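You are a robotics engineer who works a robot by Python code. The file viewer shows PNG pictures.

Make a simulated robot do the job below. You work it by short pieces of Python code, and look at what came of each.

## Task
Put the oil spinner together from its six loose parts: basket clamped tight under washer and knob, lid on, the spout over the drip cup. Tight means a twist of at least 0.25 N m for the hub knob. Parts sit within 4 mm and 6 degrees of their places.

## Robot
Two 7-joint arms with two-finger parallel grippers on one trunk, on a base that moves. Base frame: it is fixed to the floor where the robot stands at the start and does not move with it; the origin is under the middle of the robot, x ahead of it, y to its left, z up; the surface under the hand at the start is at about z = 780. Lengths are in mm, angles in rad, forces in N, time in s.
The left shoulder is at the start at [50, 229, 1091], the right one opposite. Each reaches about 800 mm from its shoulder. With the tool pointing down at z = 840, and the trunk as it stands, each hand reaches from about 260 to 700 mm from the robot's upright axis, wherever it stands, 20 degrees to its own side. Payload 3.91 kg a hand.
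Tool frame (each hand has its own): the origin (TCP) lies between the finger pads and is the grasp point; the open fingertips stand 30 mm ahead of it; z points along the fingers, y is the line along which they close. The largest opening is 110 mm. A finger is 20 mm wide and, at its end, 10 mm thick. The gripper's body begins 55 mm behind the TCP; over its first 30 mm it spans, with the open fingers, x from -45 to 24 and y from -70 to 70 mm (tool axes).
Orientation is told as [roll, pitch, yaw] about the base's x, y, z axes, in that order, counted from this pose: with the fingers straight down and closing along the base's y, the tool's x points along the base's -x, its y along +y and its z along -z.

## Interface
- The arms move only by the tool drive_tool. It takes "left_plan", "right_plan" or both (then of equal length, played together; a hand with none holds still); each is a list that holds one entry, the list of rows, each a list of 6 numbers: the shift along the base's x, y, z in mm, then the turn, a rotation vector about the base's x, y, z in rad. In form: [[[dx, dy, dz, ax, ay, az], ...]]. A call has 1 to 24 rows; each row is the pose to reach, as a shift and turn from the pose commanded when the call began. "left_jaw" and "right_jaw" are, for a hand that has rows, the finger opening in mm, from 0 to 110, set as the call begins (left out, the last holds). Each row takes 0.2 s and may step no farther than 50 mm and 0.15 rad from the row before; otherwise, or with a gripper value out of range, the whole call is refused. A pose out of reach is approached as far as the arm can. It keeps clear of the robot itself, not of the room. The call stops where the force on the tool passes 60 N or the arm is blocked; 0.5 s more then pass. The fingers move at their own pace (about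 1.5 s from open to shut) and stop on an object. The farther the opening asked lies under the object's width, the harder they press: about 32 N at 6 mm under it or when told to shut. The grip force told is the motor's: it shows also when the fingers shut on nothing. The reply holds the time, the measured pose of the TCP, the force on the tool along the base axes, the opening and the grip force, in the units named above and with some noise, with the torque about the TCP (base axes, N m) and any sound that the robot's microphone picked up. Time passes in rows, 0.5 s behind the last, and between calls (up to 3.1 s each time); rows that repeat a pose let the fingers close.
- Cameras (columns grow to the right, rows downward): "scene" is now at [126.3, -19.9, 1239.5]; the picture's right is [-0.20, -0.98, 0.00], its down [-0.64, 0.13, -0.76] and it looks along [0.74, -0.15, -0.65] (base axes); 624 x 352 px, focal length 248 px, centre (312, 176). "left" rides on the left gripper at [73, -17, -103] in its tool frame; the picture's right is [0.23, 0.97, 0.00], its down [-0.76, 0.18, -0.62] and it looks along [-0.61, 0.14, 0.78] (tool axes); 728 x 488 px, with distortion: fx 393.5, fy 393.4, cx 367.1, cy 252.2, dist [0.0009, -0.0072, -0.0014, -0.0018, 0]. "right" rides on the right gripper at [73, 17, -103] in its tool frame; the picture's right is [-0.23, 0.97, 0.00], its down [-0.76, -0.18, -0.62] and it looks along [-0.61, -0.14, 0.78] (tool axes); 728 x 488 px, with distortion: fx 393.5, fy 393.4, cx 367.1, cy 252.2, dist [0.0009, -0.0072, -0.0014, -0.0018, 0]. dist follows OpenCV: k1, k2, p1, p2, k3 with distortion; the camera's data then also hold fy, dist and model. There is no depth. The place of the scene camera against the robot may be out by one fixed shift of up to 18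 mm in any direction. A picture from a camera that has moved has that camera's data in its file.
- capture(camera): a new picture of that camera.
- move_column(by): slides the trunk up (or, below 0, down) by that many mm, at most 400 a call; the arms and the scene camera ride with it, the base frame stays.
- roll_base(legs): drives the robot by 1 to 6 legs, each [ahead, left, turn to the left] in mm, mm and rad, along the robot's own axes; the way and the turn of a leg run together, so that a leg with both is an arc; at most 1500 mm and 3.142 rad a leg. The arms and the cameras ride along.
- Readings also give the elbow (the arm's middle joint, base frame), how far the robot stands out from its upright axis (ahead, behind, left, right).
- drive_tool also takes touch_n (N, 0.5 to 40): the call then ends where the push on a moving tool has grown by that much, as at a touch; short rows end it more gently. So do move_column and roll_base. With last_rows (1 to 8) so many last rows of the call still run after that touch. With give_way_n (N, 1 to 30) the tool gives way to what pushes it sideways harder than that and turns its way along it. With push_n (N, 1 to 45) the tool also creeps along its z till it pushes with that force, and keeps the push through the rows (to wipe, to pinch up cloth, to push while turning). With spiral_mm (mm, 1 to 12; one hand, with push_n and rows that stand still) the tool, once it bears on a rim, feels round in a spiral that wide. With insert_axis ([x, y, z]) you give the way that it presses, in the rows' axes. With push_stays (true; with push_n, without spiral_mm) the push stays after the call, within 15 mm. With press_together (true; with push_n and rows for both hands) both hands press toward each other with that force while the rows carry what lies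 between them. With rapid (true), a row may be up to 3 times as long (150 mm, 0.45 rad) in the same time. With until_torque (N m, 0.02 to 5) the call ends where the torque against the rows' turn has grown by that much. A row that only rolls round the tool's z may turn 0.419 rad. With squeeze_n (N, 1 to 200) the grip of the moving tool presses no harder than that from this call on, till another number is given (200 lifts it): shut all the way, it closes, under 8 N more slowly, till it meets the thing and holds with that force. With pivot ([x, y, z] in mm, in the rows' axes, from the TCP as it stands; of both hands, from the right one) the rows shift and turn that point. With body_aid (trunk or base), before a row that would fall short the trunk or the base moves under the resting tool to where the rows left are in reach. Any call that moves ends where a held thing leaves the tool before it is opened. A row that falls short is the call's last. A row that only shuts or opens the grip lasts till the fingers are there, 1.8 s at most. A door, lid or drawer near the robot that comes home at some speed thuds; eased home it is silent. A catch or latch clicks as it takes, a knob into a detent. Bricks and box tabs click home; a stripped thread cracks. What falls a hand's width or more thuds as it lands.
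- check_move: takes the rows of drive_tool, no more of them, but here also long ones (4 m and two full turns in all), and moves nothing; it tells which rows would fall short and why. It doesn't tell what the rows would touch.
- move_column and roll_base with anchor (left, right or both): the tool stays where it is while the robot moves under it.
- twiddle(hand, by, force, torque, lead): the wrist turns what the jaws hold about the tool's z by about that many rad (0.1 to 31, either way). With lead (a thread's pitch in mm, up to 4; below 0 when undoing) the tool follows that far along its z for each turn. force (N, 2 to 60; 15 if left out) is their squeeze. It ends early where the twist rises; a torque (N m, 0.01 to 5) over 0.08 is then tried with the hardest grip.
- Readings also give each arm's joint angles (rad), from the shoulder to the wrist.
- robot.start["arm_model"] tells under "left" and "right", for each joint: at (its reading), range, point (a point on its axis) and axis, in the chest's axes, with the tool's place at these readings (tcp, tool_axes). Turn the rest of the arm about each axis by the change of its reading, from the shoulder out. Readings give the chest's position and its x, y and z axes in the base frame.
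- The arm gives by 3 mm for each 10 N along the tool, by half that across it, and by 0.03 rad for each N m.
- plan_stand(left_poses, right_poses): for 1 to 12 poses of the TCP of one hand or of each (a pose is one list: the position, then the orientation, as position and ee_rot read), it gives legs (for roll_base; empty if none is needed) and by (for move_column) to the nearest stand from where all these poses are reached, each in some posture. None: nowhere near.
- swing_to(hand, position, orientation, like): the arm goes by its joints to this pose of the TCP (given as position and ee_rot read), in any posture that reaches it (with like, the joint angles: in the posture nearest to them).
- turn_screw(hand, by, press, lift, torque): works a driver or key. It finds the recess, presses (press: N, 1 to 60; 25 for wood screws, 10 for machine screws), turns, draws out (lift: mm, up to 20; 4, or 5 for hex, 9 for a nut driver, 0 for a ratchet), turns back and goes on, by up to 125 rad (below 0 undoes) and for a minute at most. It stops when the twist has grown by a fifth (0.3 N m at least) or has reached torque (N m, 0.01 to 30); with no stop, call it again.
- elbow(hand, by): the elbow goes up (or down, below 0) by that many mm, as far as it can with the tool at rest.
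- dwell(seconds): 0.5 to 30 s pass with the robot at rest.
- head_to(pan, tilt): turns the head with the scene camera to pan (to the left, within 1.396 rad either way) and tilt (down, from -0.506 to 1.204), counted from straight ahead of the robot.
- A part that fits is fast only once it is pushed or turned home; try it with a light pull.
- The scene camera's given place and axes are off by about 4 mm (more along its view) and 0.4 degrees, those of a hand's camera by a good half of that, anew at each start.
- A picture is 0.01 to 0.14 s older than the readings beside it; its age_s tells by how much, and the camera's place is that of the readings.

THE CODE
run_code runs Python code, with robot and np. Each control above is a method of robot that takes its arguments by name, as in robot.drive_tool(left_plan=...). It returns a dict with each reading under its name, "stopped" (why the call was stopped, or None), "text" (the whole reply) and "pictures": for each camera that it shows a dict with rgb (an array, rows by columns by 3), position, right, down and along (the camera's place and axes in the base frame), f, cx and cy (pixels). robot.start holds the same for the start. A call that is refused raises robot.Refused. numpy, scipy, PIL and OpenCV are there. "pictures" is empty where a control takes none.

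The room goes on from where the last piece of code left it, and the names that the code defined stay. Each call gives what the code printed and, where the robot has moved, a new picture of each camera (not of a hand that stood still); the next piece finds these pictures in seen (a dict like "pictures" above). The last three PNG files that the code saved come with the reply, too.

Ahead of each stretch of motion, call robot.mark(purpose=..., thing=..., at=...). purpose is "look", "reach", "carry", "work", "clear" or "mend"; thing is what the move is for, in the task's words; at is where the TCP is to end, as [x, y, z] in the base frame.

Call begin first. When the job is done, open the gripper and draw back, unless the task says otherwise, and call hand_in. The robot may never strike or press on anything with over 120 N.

Request:
begin()

```text
The code runs in /workdir/runs/start0.
clock: 0.0
left_position: [398.2, 123.2, 1105.5]
left_ee_rot: [0.002, 0.001, 0.001]
left_force: [-0.2, 0.0, -1.0]
left_wrist_torque: [0.01, 0.04, -0.04]
left_grip_width: 109.8
left_gripper_force: 0.0
left_joint angles: [2.061, 0.606, -1.522, 1.768, 2.042, -1.803, 1.229]
left_elbow: [284.9, 390.1, 1215.9]
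right_position: [482.8, -314.8, 1208.0]
right_ee_rot: [0.0, 0.001, 0.002]
right_force: [-0.6, 0.0, 0.1]
right_wrist_torque: [0.01, 0.01, -0.02]
right_grip_width: 110.1
right_gripper_force: 0.1
right_joint angles: [2.203, -0.393, 1.604, 1.124, -2.035, -2.0, -0.826]
right_elbow: [290.8, -127.3, 1262.5]
trunk travel left (down, up): [-311.0, 192.0]
robot x, y, heading: [0.3, 3.3, -0.0]
stands out: [531.0, 295.0, 449.0, 385.0]
chest position: [-0.1, 0.6, 1090.7]
chest axes: [[1.0, 0.0, 0.0], [0.0, 1.0, 0.0], [0.0, 0.0, 1.0]]
head pan, tilt: [-0.202, 0.714]
at 0 s; pictures: scene, right, left
```

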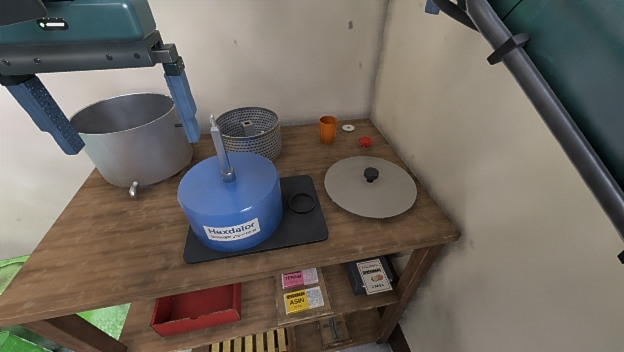

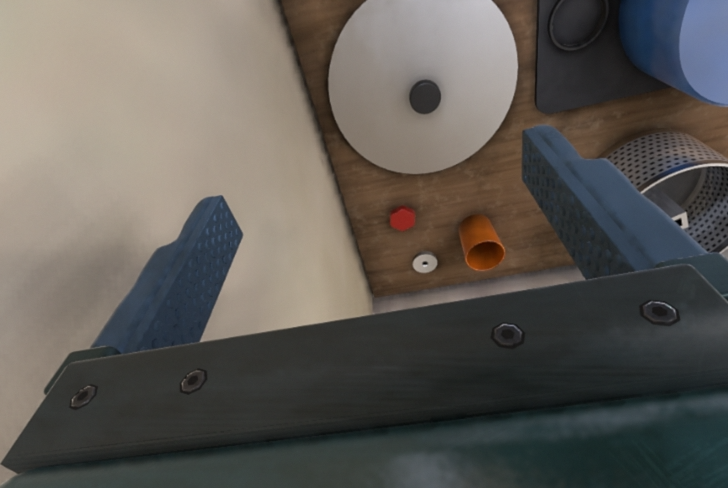

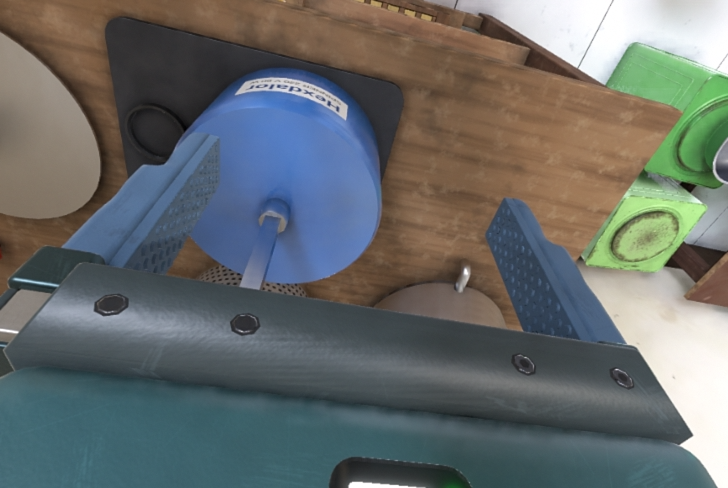

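```python
import numpy as np, cv2
from PIL import Image
S=robot.start
print(S.keys())
for k,p in S['pictures'].items():
    print(k,{a:(b if a!='rgb' else b.shape) for a,b in p.items()})
print(S['arm_model'])
def up(p,name,box=None,s=3):
    im=Image.fromarray(p['rgb'])
    if box: im=im.crop(box)
    im=im.resize((int(im.width*s),int(im.height*s)),Image.BICUBIC); im.save(name)
up(S['pictures']['scene'],'a.png',(50,70,450,280),4)
```

```text
dict_keys(['stopped', 'text', 'clock', 'left_position', 'left_ee_rot', 'left_force', 'left_wrist_torque', 'left_grip_width', 'left_gripper_force', 'left_joint angles', 'left_elbow', 'right_position', 'right_ee_rot', 'right_force', 'right_wrist_torque', 'right_grip_width', 'right_gripper_force', 'right_joint angles', 'right_elbow', 'trunk travel left (down, up)', 'robot x, y, heading', 'stands out', 'chest position', 'chest axes', 'head pan, tilt', 'pictures', 'arm_model'])
scene {'position': array([ 126.3,  -19.9, 1239.5]), 'right': array([-0.2009, -0.9796,  0.    ]), 'down': array([-0.6414,  0.1315, -0.7559]), 'along': array([ 0.7405, -0.1518, -0.6547]), 'f': 247.7, 'cx': 312.0, 'cy': 176.0, 'age_s': 0.045, 'rgb': (352, 624, 3)}
right {'position': array([ 410.5, -296.8, 1309.6]), 'right': array([ 2.280e-01,  9.737e-01, -1.000e-04]), 'down': array([ 0.7618, -0.1783,  0.6228]), 'along': array([ 0.6063, -0.1421, -0.7824]), 'f': 393.5, 'cx': 367.1, 'cy': 252.2, 'fy': 393.4, 'dist': array([ 0.0009, -0.0072, -0.0014, -0.0018,  0.    ]), 'model': 'radial', 'age_s': 0.047, 'rgb': (488, 728, 3)}
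left {'position': array([ 325. ,  105.2, 1208.3]), 'right': array([-0.2261,  0.9741,  0.001 ]), 'down': array([0.7615, 0.1761, 0.6239]), 'along': array([ 0.6076,  0.1417, -0.7815]), 'f': 393.5, 'cx': 367.1, 'cy': 252.2, 'fy': 393.4, 'dist': array([ 0.0009, -0.0072, -0.0014, -0.0018,  0.    ]), 'model': 'radial', 'age_s': 0.048, 'rgb': (488, 728, 3)}
{'left': {'at': [2.06211, 0.60563, -1.52105, 1.76819, 2.04169, -1.80258, 1.22889], 'range': [[-1.15192, 2.96706], [-0.40143, 2.56563], [-2.56563, 2.56563], [0.03491, 2.51327], [-2.86234, 2.86234], [-2.00713, 2.00713], [-3.00197, 3.00197]], 'point': [[50.0, 164.6, 0.0], [50.0, 229.0, 0.0], [117.4, 281.9, 36.1], [284.3, 389.0, 126.5], [331.7, 309.0, 157.4], [398.3, 121.9, 204.3], [398.3, 121.9, 149.3]], 'axis': [[0.0, -1.0, 0.0], [-0.4717, 0.0, 0.8817], [-0.7249, -0.5693, -0.3878], [0.4961, -0.0408, -0.8673], [-0.3264, 0.9168, -0.2299], [-0.9421, -0.3354, 0.0], [0.0, 0.0001, 1.0]], 'slides': [False, False, False, False, False, False, False], 'tcp': [398.3, 121.9, 14.3], 'tool_axes': [[-1.0, -0.0002, 0.0], [-0.0002, 1.0, -0.0001], [0.0, -0.0001, -1.0]]}, 'right': {'at': [2.20313, -0.39218, 1.60326, 1.12469, -2.03436, -1.99945, -0.82572], 'range': [[-1.15192, 2.96706], [-0.40143, 2.56563], [-2.56563, 2.56563], [0.03491, 2.51327], [-2.86234, 2.86234], [-2.00713, 2.00713], [-3.00197, 3.00197]], 'point': [[50.0, -164.6, 0.0], [50.0, -229.0, 0.0], [119.3, -193.5, 50.8], [287.6, -129.0, 173.3], [357.5, -178.3, 221.4], [483.3, -314.6, 306.2], [483.3, -314.6, 251.2]], 'axis': [[0.0, -1.0, 0.0], [0.5911, 0.0, -0.8066], [0.7454, 0.3822, 0.5462], [0.5808, 0.03, -0.8135], [0.6169, -0.6683, 0.4157], [-0.7348, -0.6783, 0.0001], [0.0, -0.0002, -1.0]], 'slides': [False, False, False, False, False, False, False], 'tcp': [483.3, -314.6, 116.2], 'tool_axes':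 [[-1.0, -0.0002, 0.0], [-0.0002, 1.0, -0.0002], [0.0, -0.0002, -1.0]]}}
at 0 s; pictures: a.png
```

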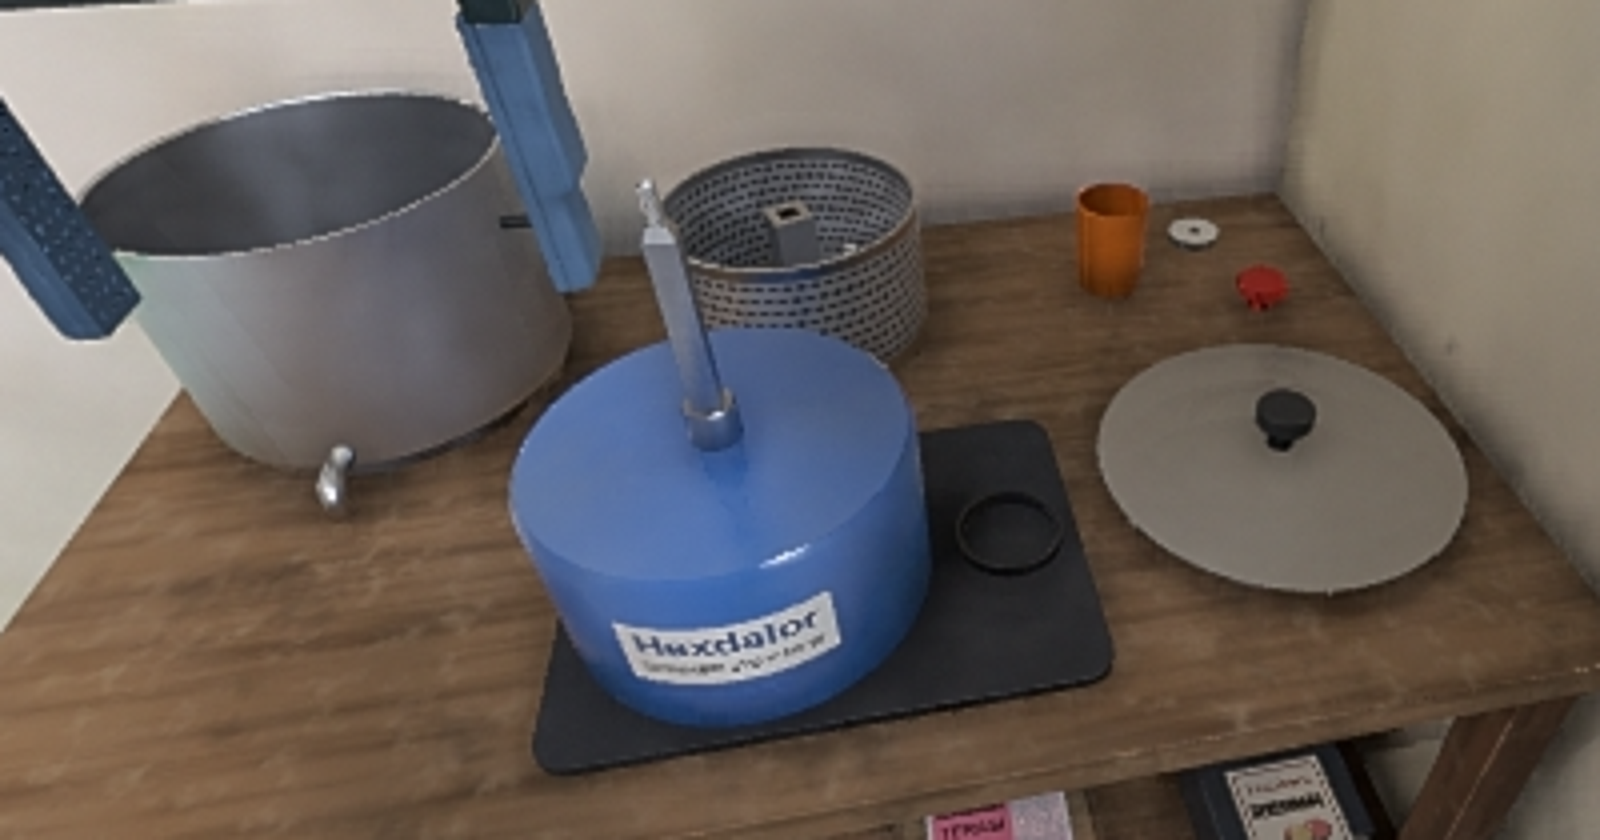

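```python
P0=S['pictures']
up(P0['right'],'a.png',(300,0,728,320),3.5)
up(P0['left'],'b.png',(80,0,520,340),3.5)
```

```text
at 0 s; pictures: a.png, b.png
```

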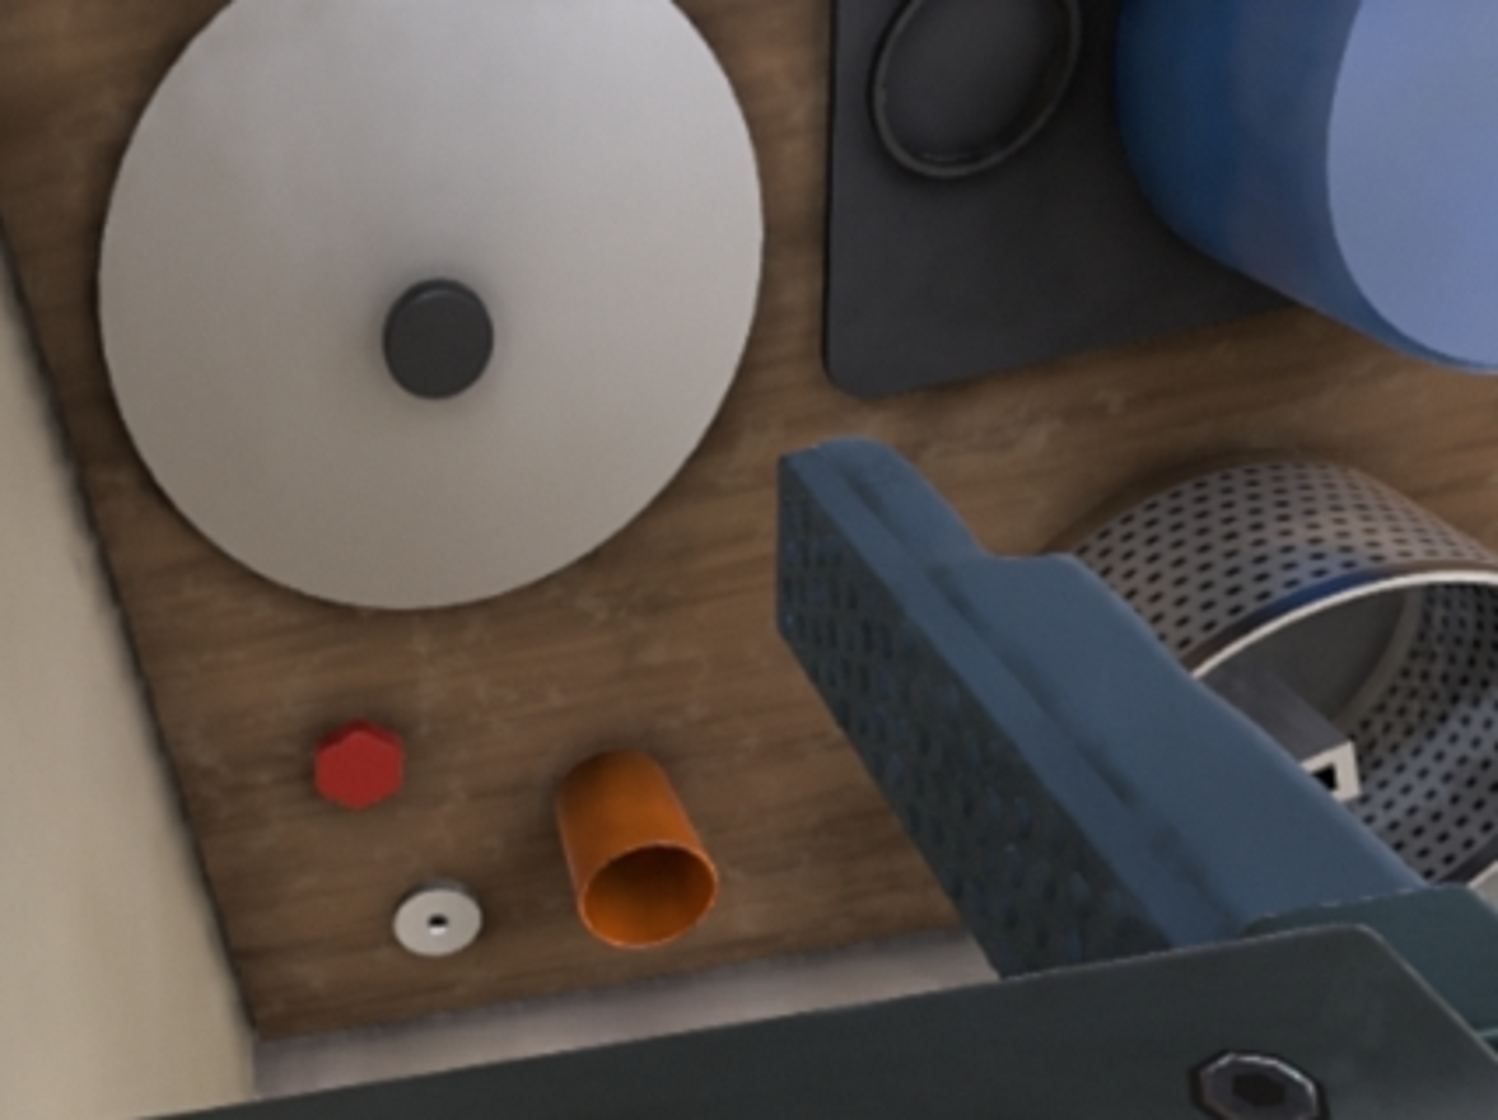

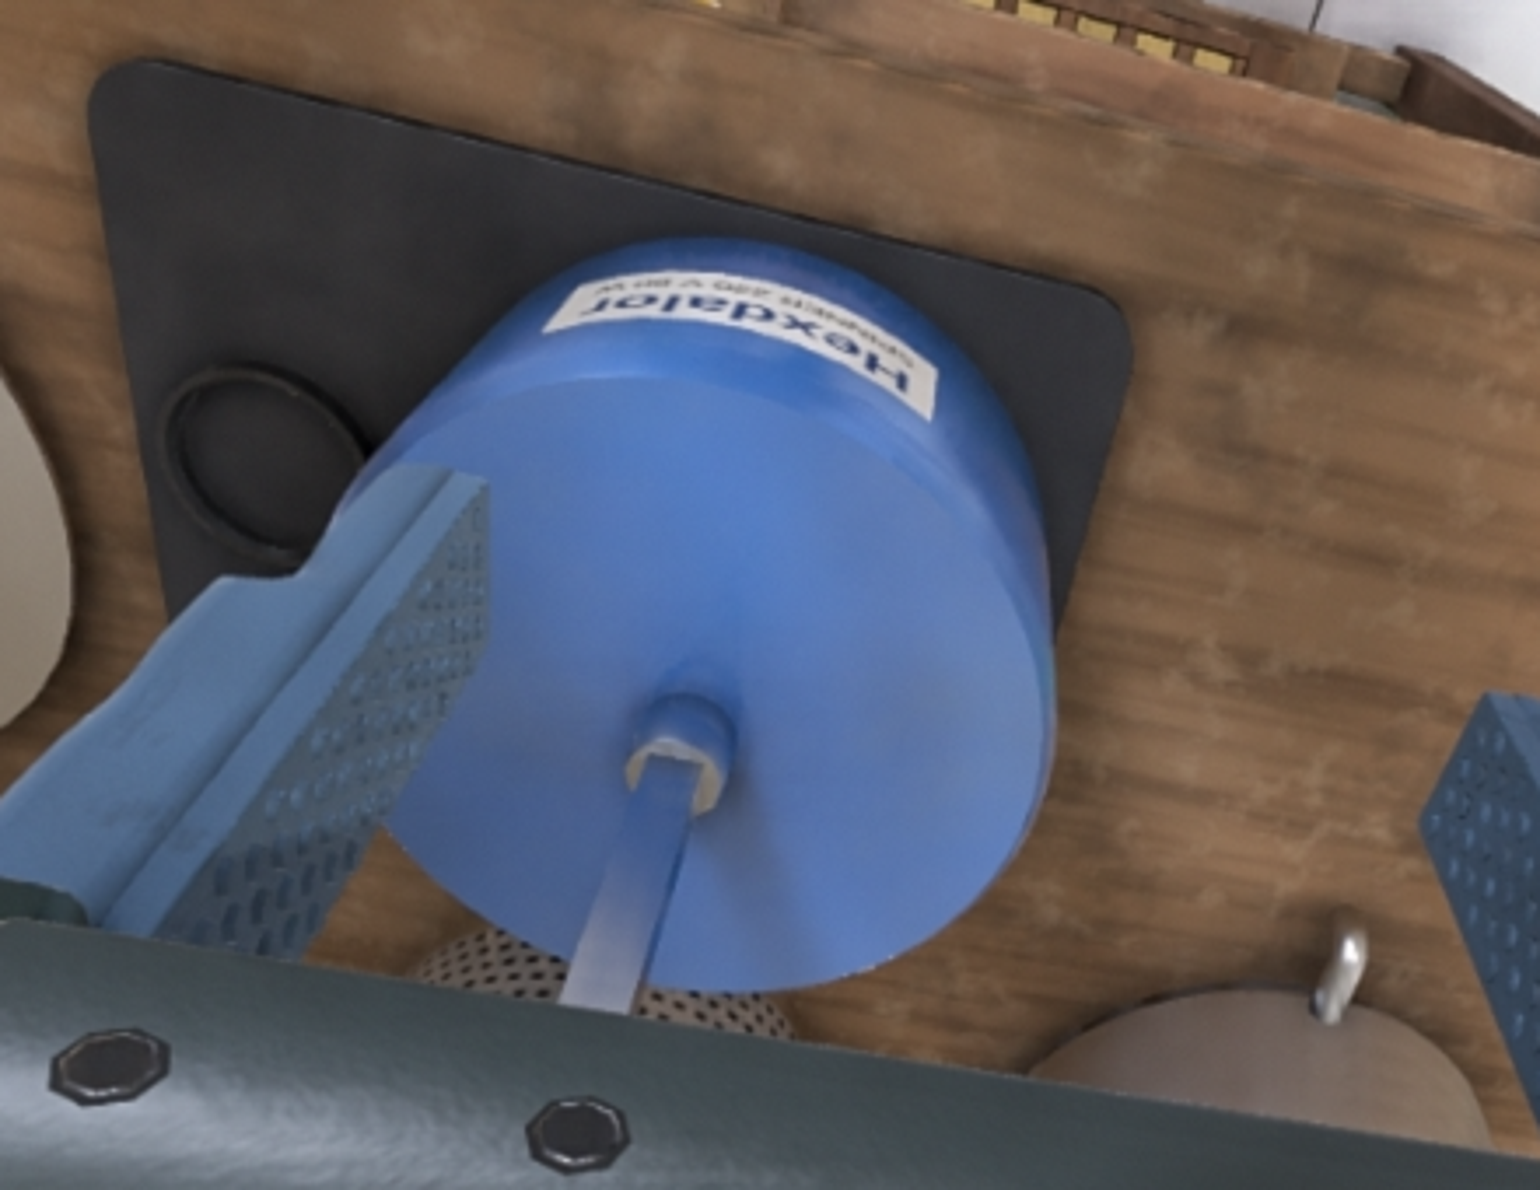

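```python
from scipy.optimize import least_squares
from scipy.spatial.transform import Rotation as Rot
def KD(p):
    K=np.array([[p['f'],0,p['cx']],[0,p.get('fy',p['f']),p['cy']],[0,0,1.]])
    D=np.array(p.get('dist',np.zeros(5)),float)
    return K,D
def Rc(p): return np.array([p['right'],p['down'],p['along']],float)
def ray(p,u,v):
    K,D=KD(p)
    x=cv2.undistortPoints(np.array([[[u,v]]],float),K,D)[0,0]
    d=Rc(p).T@np.array([x[0],x[1],1.]); return np.array(p['position'],float),d/np.linalg.norm(d)
def proj(p,X):
    X=np.atleast_2d(np.array(X,float)); K,D=KD(p)
    c=(X-p['position'])@Rc(p).T
    uv,_=cv2.projectPoints(c.reshape(-1,1,3),np.zeros(3),np.zeros(3),K,D)
    return uv.reshape(-1,2)
def onz(p,u,v,z):
    o,d=ray(p,u,v); return o+d*(z-o[2])/d[2]
def tri(obs):
    A=np.zeros((3,3));b=np.zeros(3);rs=[]
    for p,u,v in obs:
        o,d=ray(p,u,v);M=np.eye(3)-np.outer(d,d);A+=M;b+=M@o;rs.append((M,o))
    X=np.linalg.solve(A,b); return X,[float(np.linalg.norm(M@(X-o))) for M,o in rs]
np.set_printoptions(precision=2,suppress=True,linewidth=160)
sc=lambda x,y:(P0['scene'],50+x/4-.5,70+y/4-.5)
ri=lambda x,y:(P0['right'],300+x/3.5-.5,y/3.5-.5)
le=lambda x,y:(P0['left'],80+x/3.5-.5,y/3.5-.5)
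print('lid knob',tri([sc(1286,409),ri(439,343)]))
print('red knob',tri([sc(1263,281),ri(358,770)]))
print('washer',tri([sc(1194,230),ri(438,921)]))
print('cup top',tri([sc(1113,201),ri(648,895)]))
print('ring',tri([sc(1009,530),ri(975,65),le(265,465)]))
print('hub',tri([sc(788,212),ri(1322,775)]))
print('collar',tri([sc(711,402),le(675,775)]))
print('spout root',tri([sc(343,456),le(1327,1008)]))
print('spout bend',tri([sc(330,488),le(1352,945)]))
print('table corner',tri([sc(1275,194),ri(257,1040)]))
print('mat corner',tri([sc(1102,677),le(105,75)]), tri([sc(545,768),le(1120,305)]), tri([sc(1037,424),ri(838,385)]))
```

```text
lid knob (array([ 567.84, -263.56,  836.36]), [0.5362436038232642, 0.5362436038232165])
red knob (array([ 747.83, -320.79,  811.24]), [1.0866024227209923, 1.0866024227211106])
washer (array([ 850.18, -298.26,  801.6 ]), [2.0393153563688, 2.0393153563686797])
cup top (array([ 802.7 , -210.46,  863.71]), [2.0307379199632294, 2.0307379199633564])
ring (array([534.29, -78.78, 798.37]), [1.2117540120799983, 2.1136153214228126, 1.0069386944790326])
hub (array([781.5 ,  33.16, 890.08]), [4.319387656806515, 4.319387656806533])
collar (array([528.21,  68.67, 928.59]), [0.9219196350364279, 0.9219196350361807])
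spout root (array([642.38, 305.04, 836.66]), [3.484941778403582, 3.48494177840356])
spout bend (array([607.41, 299.4 , 841.86]), [3.1059491645911894, 3.105949164591372])
table corner (array([ 922.65, -403.77,  787.71]), [2.2030330761979293, 2.203033076197958])
mat corner (array([ 438.04, -115.01,  779.11]), [3.4285421376333356, 3.428542137633191]) (array([428.71, 166.72, 797.28]), [3.85189186670603, 3.8518918667060356]) (array([ 632.23, -116.32,  793.43]), [2.2745918288457987, 2.2745918288457356])
at 0 s; pictures: none, as the robot has not moved
```

```python
s=P0['scene'];L=P0['left'];R=P0['right']
for uv in [(460,236),(0,322),(300,264),(95,169),(370,119)]:
    print(uv,onz(s,*uv,780))
for uv in [(683,107),(290,5),(580,258),(500,60)]:
    print('L',uv,onz(L,*uv,780))
for uv in [(373,297),(278,0),(575,267)]:
    print('R',uv,onz(R,*uv,780))
print(onz(*ri(438,921),790), onz(*ri(358,770),805))
for pos in [[855,-298,812],[750,-321,815],[805,-210,840]]:
    print(pos,robot.plan_stand(right_poses=[pos+[0,0,0]]))
print(robot.plan_stand(left_poses=[[750,200,940,0,0,0]]))
```

```text
(460, 236) [ 381.39 -406.7   780.  ]
(0, 322) [383.35 464.39 780.  ]
(300, 264) [386.28 -48.58 780.  ]
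(95, 169) [804.39 489.9  780.  ]
(370, 119) [ 930.17 -413.15  780.  ]
L (683, 107) [385.51 471.18 780.  ]
L (290, 5) [388.67  47.31 780.  ]
L (580, 258) [600.6  478.92 780.  ]
L (500, 60) [387.81 257.25 780.  ]
R (373, 297) [ 929.   -406.81  780.  ]
R (278, 0) [ 440.91 -407.79  780.  ]
R (575, 267) [938.33 -40.46 780.  ]
[ 858.23 -299.74  790.  ] [ 751.12 -321.86  805.  ]
[855, -298, 812] {'stopped': None, 'text': 'legs: [[75.0, -75.0, 0.0], [0.0, 0.0, 1.047]]\nby: -100.0', 'legs': [[75.0, -75.0, 0.0], [0.0, 0.0, 1.047]], 'by': -100.0, 'pictures': {}}
[750, -321, 815] {'stopped': None, 'text': 'legs: [[75.0, -75.0, 0.0], [0.0, 0.0, 1.047]]\nby: 0.0', 'legs': [[75.0, -75.0, 0.0], [0.0, 0.0, 1.047]], 'by': 0.0, 'pictures': {}}
[805, -210, 840] {'stopped': None, 'text': 'legs: [[75.0, -75.0, 0.0], [0.0, 0.0, 1.047]]\nby: 0.0', 'legs': [[75.0, -75.0, 0.0], [0.0, 0.0, 1.047]], 'by': 0.0, 'pictures': {}}
{'stopped': None, 'text': 'legs: [[75.0, 0.0, 0.0], [0.0, 0.0, -1.047]]\nby: 0.0', 'legs': [[75.0, 0.0, 0.0], [0.0, 0.0, -1.047]], 'by': 0.0, 'pictures': {}}
at 0 s; pictures: scene
```

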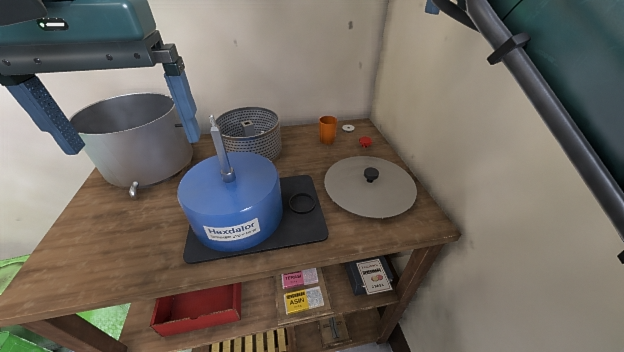

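```python
def cap(cam,n=1):
    ps=[robot.capture(camera=cam)['pictures'][cam] for i in range(n)]
    p=dict(ps[-1]); p['rgb']=np.mean([q['rgb'].astype(float) for q in ps],0).round().astype(np.uint8)
    for k in ['position','right','down','along']: p[k]=np.mean([q[k] for q in ps],0)
    return p
s0=cap('scene',6); l0=cap('left',4); r0=cap('right',4)
print(s0['position'],l0['position'],r0['position'])
up(s0,'a.png',None,2.5)
up(s0,'b.png',(60,80,300,210),6.5)
up(s0,'c.png',(305,105,395,160),14)
```

```text
[ 126.3  -19.9 1239.5] [ 325.   105.2 1208.3] [ 410.5 -296.8 1309.6]
at 0 s; pictures: a.png, b.png, c.png
```

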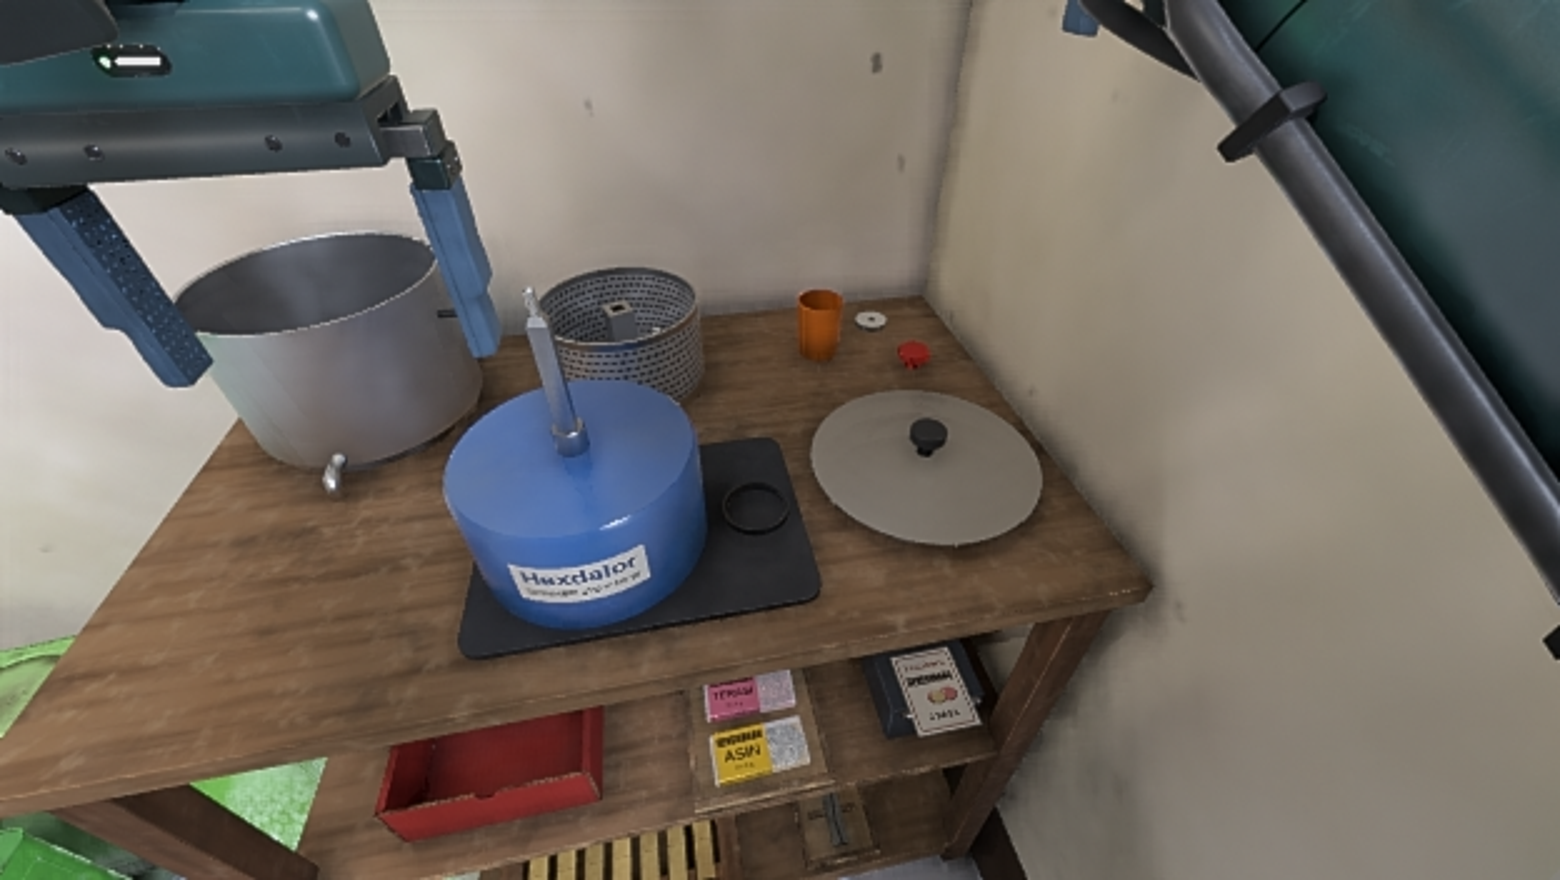

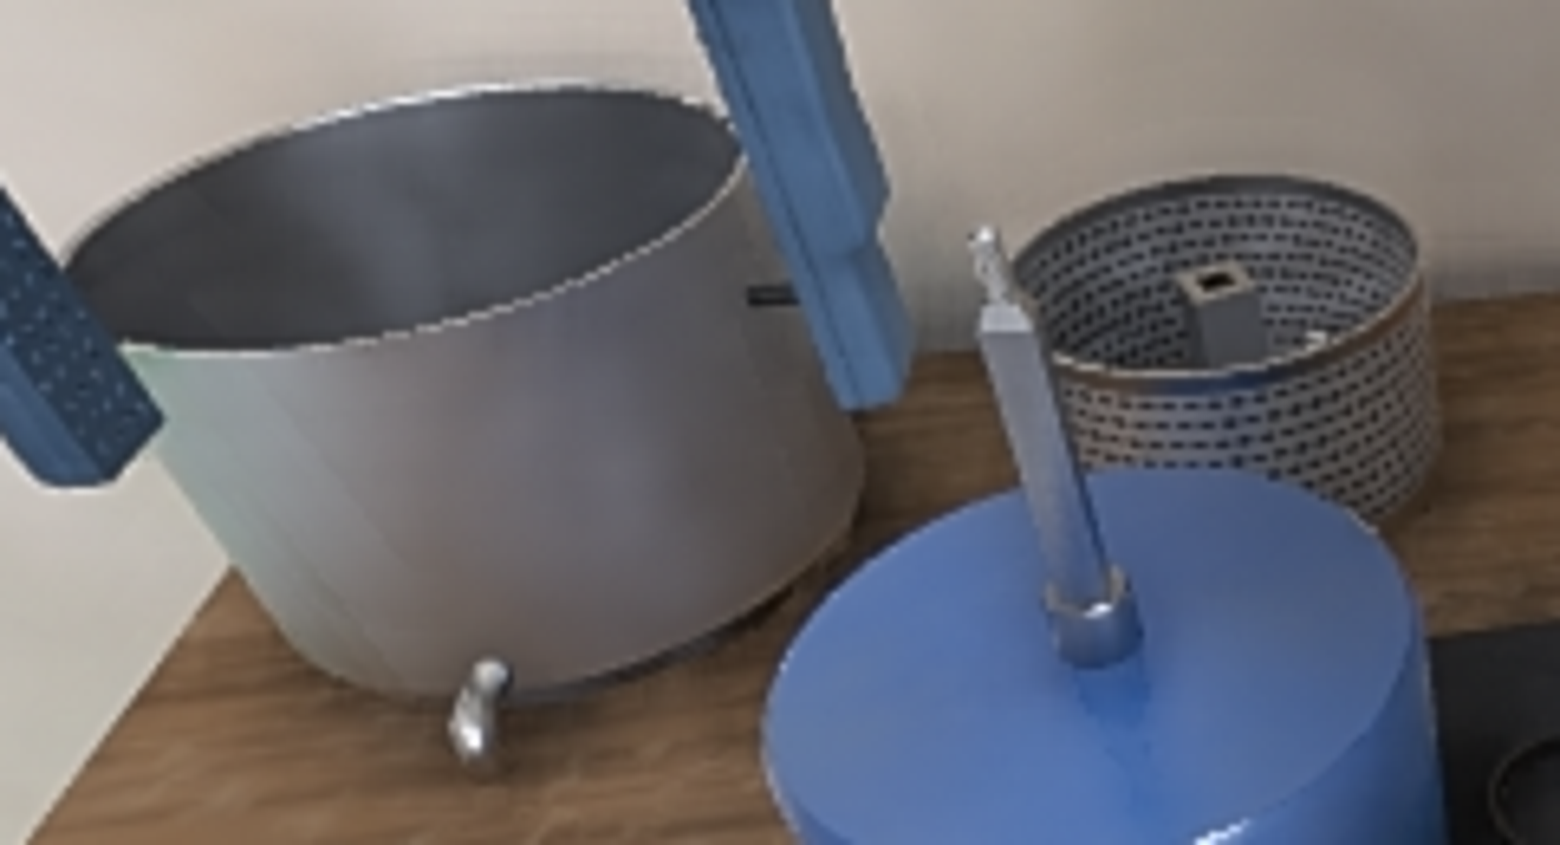

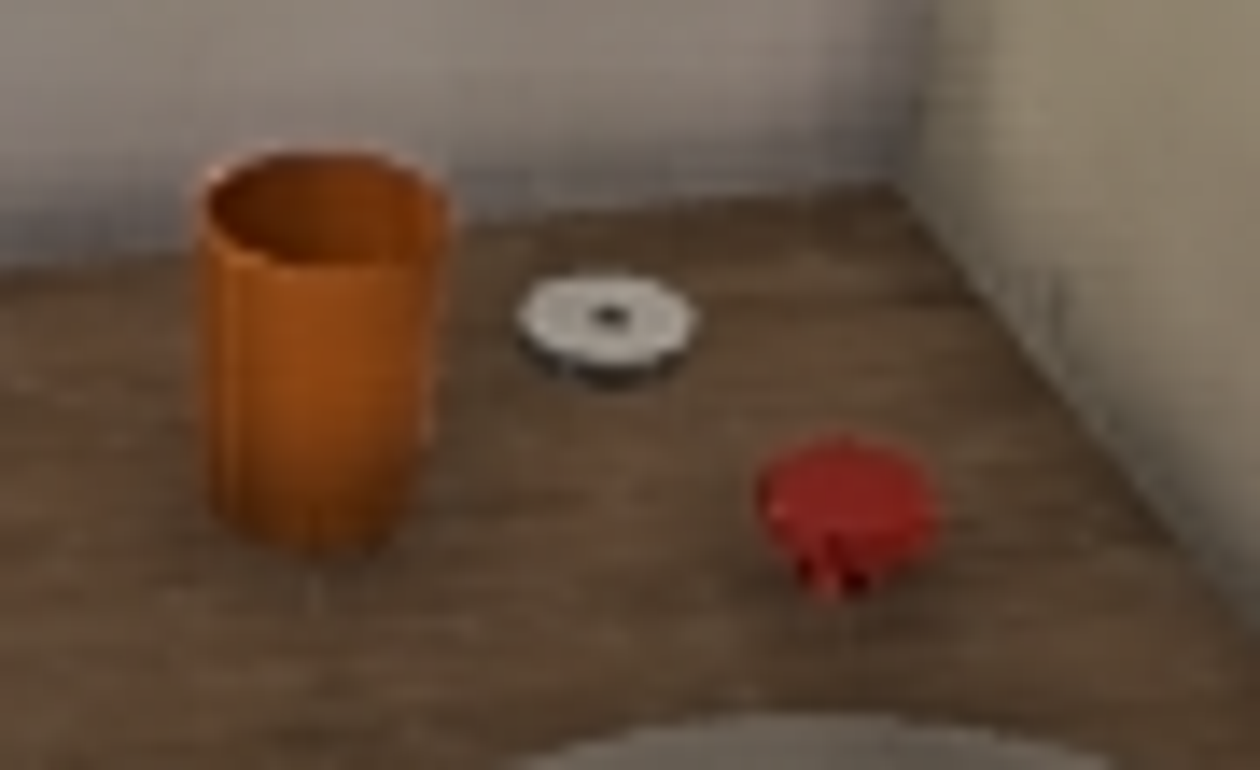

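```python
def circ(c,r,n=180,a0=0,a1=2*np.pi):
    t=np.linspace(a0,a1,n); return np.c_[c[0]+r*np.cos(t),c[1]+r*np.sin(t),np.full(n,c[2])]
def cres(obs,x):
    out=[]
    for p,u,v in obs:
        X=onz(p,u,v,x[2]); d=X[:2]-x[:2]; a=np.arctan2(d[1],d[0])
        C=proj(p,circ(x[:3],x[3],41,a-.5,a+.5)); i=np.clip(np.argmin(((C-[u,v])**2).sum(1)),1,39)
        t=C[i+1]-C[i-1]; t/=np.linalg.norm(t); e=np.array([u,v])-C[i]
        out.append(t[0]*e[1]-t[1]*e[0])
    return np.array(out)
def fitc(obs,x0,z=None,r=None):
    x0=np.array(x0,float); free=[0,1]+([2] if z is None else [])+([3] if r is None else [])
    if z is not None:x0[2]=z
    if r is not None:x0[3]=r
    def f(y):
        x=x0.copy();x[free]=y;return cres(obs,x)
    s=least_squares(f,x0[free],loss='soft_l1',diff_step=1e-4); x=x0.copy();x[free]=s.x
    return x,float(np.sqrt(np.mean(s.fun**2)))
sb=lambda x,y:(s0,60+x/6.5-.5,80+y/6.5-.5)
top=[sc(*q) for q in [(511,485),(540,420),(600,372),(700,333),(780,328),(870,355),(916,430),(890,495),(820,545),(740,572),(640,578),(560,558),(520,520)]]+[le(*q) for q in [(470,410),(600,377),(750,387),(900,462),(1000,575),(1043,720),(1025,850),(950,935),(850,980),(750,990),(520,940),(420,865)]]+[ri(*q) for q in [(1360,5),(1328,130),(1345,245),(1400,325),(1480,367)]]
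print('base top',fitc(top,[528,69,905,90]))
lid=[sc(*q) for q in [(1098,450),(1130,385),(1240,345),(1350,362),(1440,420),(1467,490),(1420,570),(1320,593),(1200,568),(1120,505)]]+[ri(*q) for q in [(230,3),(130,140),(99,290),(140,460),(260,575),(410,609),(600,550),(720,410),(763,240),(740,90),(680,3)]]+[le(*q) for q in [(5,380),(60,500),(70,600),(40,685)]]
print('lid',fitc(lid,[568,-264,800,110]))
bk=[sb(*q) for q in [(1020,260),(1100,205),(1250,175),(1370,198),(1422,262),(1380,320),(1280,360),(1150,372),(1060,355)]]+[ri(*q) for q in [(1200,672),(1280,620),(1380,585),(1460,575),(1495,578)]]
print('basket',fitc(bk,[781,33,890,80]))
bw=[sb(*q) for q in [(70,262),(160,180),(300,125),(520,86),(660,92),(730,125),(740,165),(680,232),(560,292),(400,338),(250,352),(130,345)]]
for z in [930,950,970,990]: print('bowl rim',fitc(bw,[750,300,z,110],z=z))
bb=[sb(*q) for q in [(290,648),(350,688),(420,700),(560,688),(680,648),(780,588),(840,530),(862,470)]]+[le(*q) for q in [(1035,1070),(1130,1015),(1250,990),(1380,1010),(1450,1060),(1485,1130)]]
print('bowl bottom',fitc(bb,[750,300,820,110]))
rg=[sc(*q) for q in [(957,535),(1005,493),(1060,525),(1015,571)]]+[ri(*q) for q in [(875,100),(940,172),(1030,130),(1077,30)]]+[le(*q) for q in [(165,440),(230,370),(320,392),(215,530)]]
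print('ring',fitc(rg,[534,-79,795,28]))
cp=[sc(*q) for q in [(1078,200),(1112,184),(1148,202),(1112,218)]]+[ri(*q) for q in [(580,905),(650,843),(716,885),(640,946)]]
print('cup',fitc(cp,[803,-210,860,25]))
for nm,q in [('tip',(984,232)),('sq top',(1005,318)),('collar top',(1087,590)),('collar bot',(1098,635))]:
    o,d=ray(*sb(*q)); print(nm,o+d*(529-o[0])/d[0])
```

```text
base top (array([536.3 ,  69.26, 897.43,  95.17]), 1.6540676836076535)
lid (array([ 570.64, -263.1 ,  794.13,  118.77]), 0.9180236381595795)
basket (array([783.32,  29.91, 898.38,  89.75]), 0.8887042077954518)
bowl rim (array([849.87, 357.19, 930.  , 123.65]), 0.25909907807303767)
bowl rim (array([803.11, 332.82, 950.  , 115.66]), 0.25909901474756347)
bowl rim (array([756.35, 308.45, 970.  , 107.67]), 0.259099089080845)
bowl rim (array([709.6 , 284.08, 990.  ,  99.68]), 0.25909898619987076)
bowl bottom (array([764.76, 311.7 , 813.94, 107.62]), 1.444326741042769)
ring (array([535.89, -78.27, 795.32,  30.58]), 1.132009155327918)
cup (array([ 802.16, -211.73,  863.13,   27.94]), 0.5875054077437756)
tip [ 529.     68.78 1046.72]
sq top [ 529.     69.79 1021.94]
collar top [529.    69.18 928.27]
collar bot [529.    69.8  910.25]
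at 0 s; pictures: none, as the robot has not moved
```

```python
for x in [640,680,720,760,800,850,900]:
    print(x,robot.plan_stand(left_poses=[[x,229,900,0,0,0]],right_poses=[[x,-229,900,0,0,0]])['text'].replace('\n',' '))
AM=S['arm_model']
R0=np.diag([-1.,1,-1])
def fk(hand,q,pts=False):
    m=AM[hand];Rm=np.eye(3);t=np.zeros(3);PP=[]
    for i in range(7):
        a=np.array(m['axis'][i]);a=a/np.linalg.norm(a);p=np.array(m['point'][i])
        PP.append(Rm@p+t)
        Ri=Rot.from_rotvec(a*(q[i]-m['at'][i])).as_matrix()
        t=t+Rm@(p-Ri@p);Rm=Rm@Ri
    X=Rm@np.array(m['tcp'])+t; T=Rm@np.array(m['tool_axes']).T
    return (X,T,PP) if pts else (X,T)
def Rt(rpy): return Rot.from_euler('xyz',rpy).as_matrix()@R0
def rpy_of(T): return Rot.from_matrix(T@R0.T).as_euler('xyz')
def ik(hand,X,T,chest,q0,w=0.02):
    # chest=(x,y,z,heading)
    C=Rot.from_euler('z',chest[3]).as_matrix(); Xl=C.T@(np.array(X,float)-chest[:3]); Tl=C.T@T
    rg=np.array(AM[hand]['range']); q0=np.clip(q0,rg[:,0]+1e-3,rg[:,1]-1e-3)
    def f(q):
        x,t=fk(hand,q); return np.r_[x-Xl,200*Rot.from_matrix(t@Tl.T).as_rotvec(),w*10*(q-q0)]
    s=least_squares(f,q0,bounds=(rg[:,0],rg[:,1]),max_nfev=60)
    return s.x,float(np.linalg.norm(s.fun[:6]))
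print(fk('left',S['left_joint angles']))
print(fk('left',np.zeros(7),True))
print(fk('right',np.zeros(7),True))
```

```text
640 legs: [[75.0, 0.0, 0.0]] by: 0.0
680 legs: [[75.0, 0.0, 0.0]] by: 0.0
720 legs: None by: None
760 legs: None by: None
800 legs: None by: None
850 legs: None by: None
900 legs: None by: None
(array([398.36, 122.2 ,  13.69]), array([[-1., -0., -0.],
       [-0.,  1.,  0.],
       [ 0.,  0., -1.]]))
(array([  49.99,  229.04, -799.98]), array([[-1., -0., -0.],
       [-0.,  1.,  0.],
       [ 0.,  0., -1.]]), [array([ 50. , 164.6,   0. ]), array([ 50., 229.,   0.]), array([ 50.03, 228.96, -92.98]), array([  70.05,  228.96, -309.99]), array([  50.04,  228.99, -405.92]), array([  50.02,  229.01, -609.98]), array([  50.01,  229.02, -664.98])])
(array([  50.  , -229.02, -799.99]), array([[-1.,  0.,  0.],
       [ 0.,  1., -0.],
       [-0., -0., -1.]]), [array([  50. , -164.6,    0. ]), array([  50., -229.,    0.]), array([  50.02, -229.04,  -92.97]), array([  70.  , -229.06, -309.98]), array([  49.95, -229.04, -406.04]), array([  49.98, -229.06, -609.99]), array([  49.98, -229.05, -664.99])])
at 0 s; pictures: scene
```

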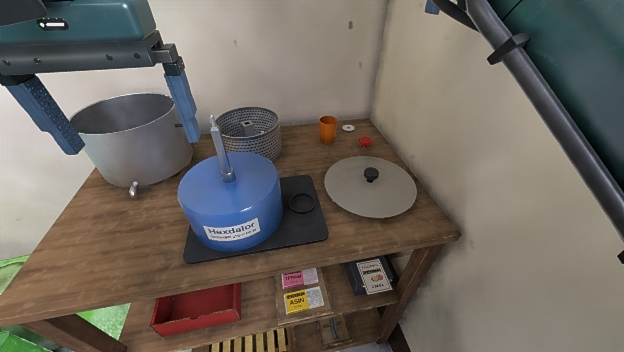

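```python
robot.mark(purpose='look',thing='room between the base and the table',at=S['left_position'])
r=robot.head_to(pan=0.2,tilt=1.2)
print(r['text'])
s1=cap('scene',4)
up(s1,'a.png',None,2.5)
print({k:v for k,v in s1.items() if k!='rgb'})
```

```text
clock: 1.3
left_position: [398.2, 123.2, 1105.5]
left_ee_rot: [0.002, 0.001, 0.001]
left_force: [-1.0, 0.4, -0.1]
left_wrist_torque: [0.02, 0.01, -0.01]
left_grip_width: 109.8
left_gripper_force: 0.0
left_joint angles: [2.061, 0.606, -1.522, 1.768, 2.042, -1.803, 1.229]
left_elbow: [284.9, 390.1, 1215.9]
right_position: [482.8, -314.8, 1208.0]
right_ee_rot: [0.0, 0.001, 0.002]
right_force: [-0.6, -0.5, -0.6]
right_wrist_torque: [0.02, 0.0, 0.01]
right_grip_width: 110.1
right_gripper_force: 0.0
right_joint angles: [2.203, -0.393, 1.604, 1.124, -2.035, -2.0, -0.826]
right_elbow: [290.8, -127.3, 1262.5]
trunk travel left (down, up): [-311.0, 192.0]
robot x, y, heading: [0.3, 3.3, -0.0]
stands out: [531.0, 295.0, 449.0, 385.0]
chest position: [-0.1, 0.6, 1090.7]
chest axes: [[1.0, 0.0, 0.0], [0.0, 1.0, 0.0], [0.0, 0.0, 1.0]]
head pan, tilt: [0.199, 1.201]
{'position': array([  90.9,   12.4, 1199.3]), 'right': array([ 0.2 , -0.98,  0.  ]), 'down': array([-0.91, -0.18, -0.36]), 'along': array([ 0.35,  0.07, -0.93]), 'f': 247.7, 'cx': 312.0, 'cy': 176.0, 'age_s': 0.033}
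at 1 s; pictures: scene, a.png
```

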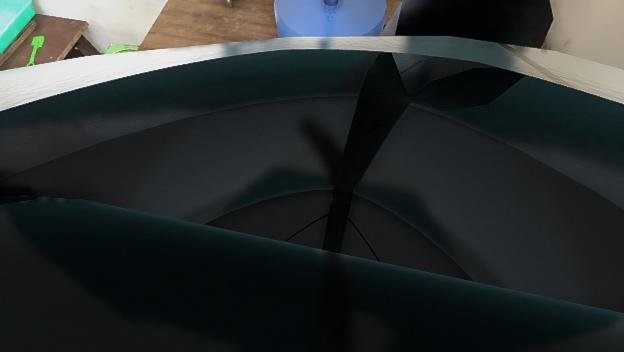

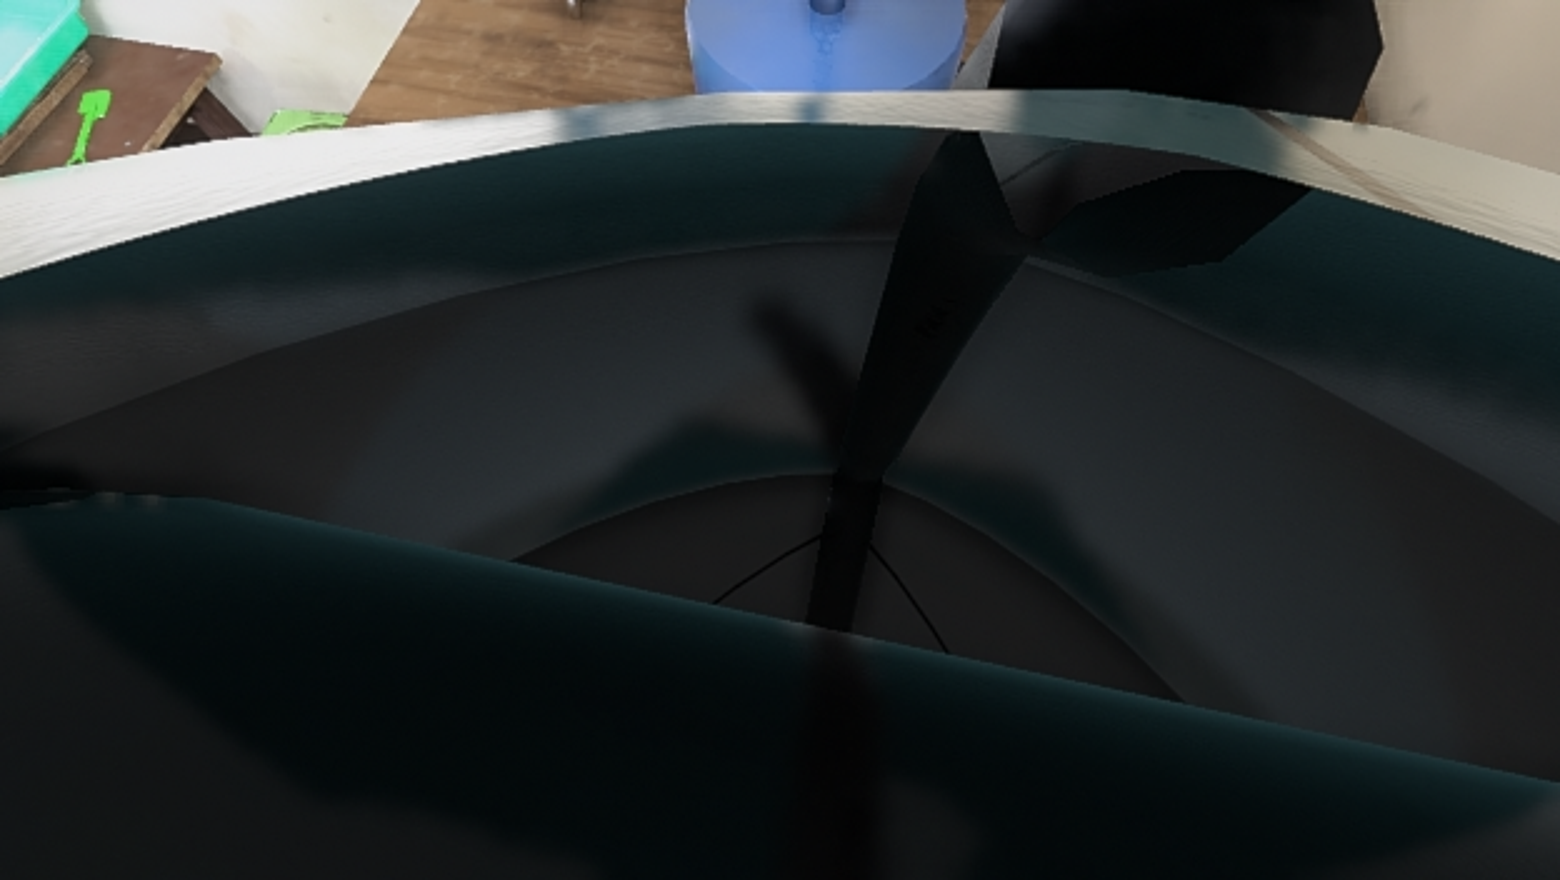

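```python
robot.mark(purpose='look',thing='bowl and spindle',at=S['left_position'])
r=robot.head_to(pan=0.2,tilt=0.45)
s2=cap('scene',6)
up(s2,'a.png',(150,90,450,300),5)
print({k:v for k,v in s2.items() if k!='rgb'})
for pos in [[700,-300,815],[720,-200,815],[760,-150,815],[783,30,895],[880,-150,815],[900,-150,815],[900,0,815],[860,-330,815]]:
    print('R',pos,robot.plan_stand(right_poses=[pos+[0,0,0]])['text'].replace('\n',' '))
for pos in [[658,305,950],[700,305,950],[750,305,950],[783,30,895],[900,200,950]]:
    print('L',pos,robot.plan_stand(left_poses=[pos+[0,0,-1.5]])['text'].replace('\n',' '))
print(robot.plan_stand(left_poses=[[536,69,1050,0,0,0]],right_poses=[[750,-321,815,0,0,0]])['text'])
print(robot.plan_stand(left_poses=[[450,200,1050,0,0,0]],right_poses=[[750,-321,815,0,0,0]])['text'])
```

```text
{'position': array([ 136.3,   21.8, 1267. ]), 'right': array([ 0.2 , -0.98,  0.  ]), 'down': array([-0.43, -0.09, -0.9 ]), 'along': array([ 0.88,  0.18, -0.44]), 'f': 247.7, 'cx': 312.0, 'cy': 176.0, 'age_s': 0.033}
R [700, -300, 815] legs: [[75.0, 0.0, 0.0], [0.0, 0.0, 0.524]] by: 0.0
R [720, -200, 815] legs: [[75.0, 0.0, 0.0], [0.0, 0.0, 0.524]] by: -100.0
R [760, -150, 815] legs: [[75.0, 0.0, 0.0], [0.0, 0.0, 1.047]] by: 0.0
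R [783, 30, 895] legs: [[75.0, 75.0, 0.0], [0.0, 0.0, 1.047]] by: 0.0
R [880, -150, 815] legs: None by: None
R [900, -150, 815] legs: None by: None
R [900, 0, 815] legs: None by: None
R [860, -330, 815] legs: None by: None
L [658, 305, 950] legs: [[75.0, 0.0, 0.0], [0.0, 0.0, -0.262]] by: 0.0
L [700, 305, 950] legs: [[75.0, 0.0, 0.0], [0.0, 0.0, -0.524]] by: 0.0
L [750, 305, 950] legs: [[75.0, 75.0, 0.0], [0.0, 0.0, -1.047]] by: 0.0
L [783, 30, 895] legs: [[75.0, 0.0, 0.0], [0.0, 0.0, -1.047]] by: 0.0
L [900, 200, 950] legs: None by: None
legs: [[75.0, -75.0, 0.0], [0.0, 0.0, 0.262]]
by: 0.0
legs: [[75.0, -75.0, 0.0], [0.0, 0.0, 0.524]]
by: 0.0
at 3 s; pictures: scene, a.png
```

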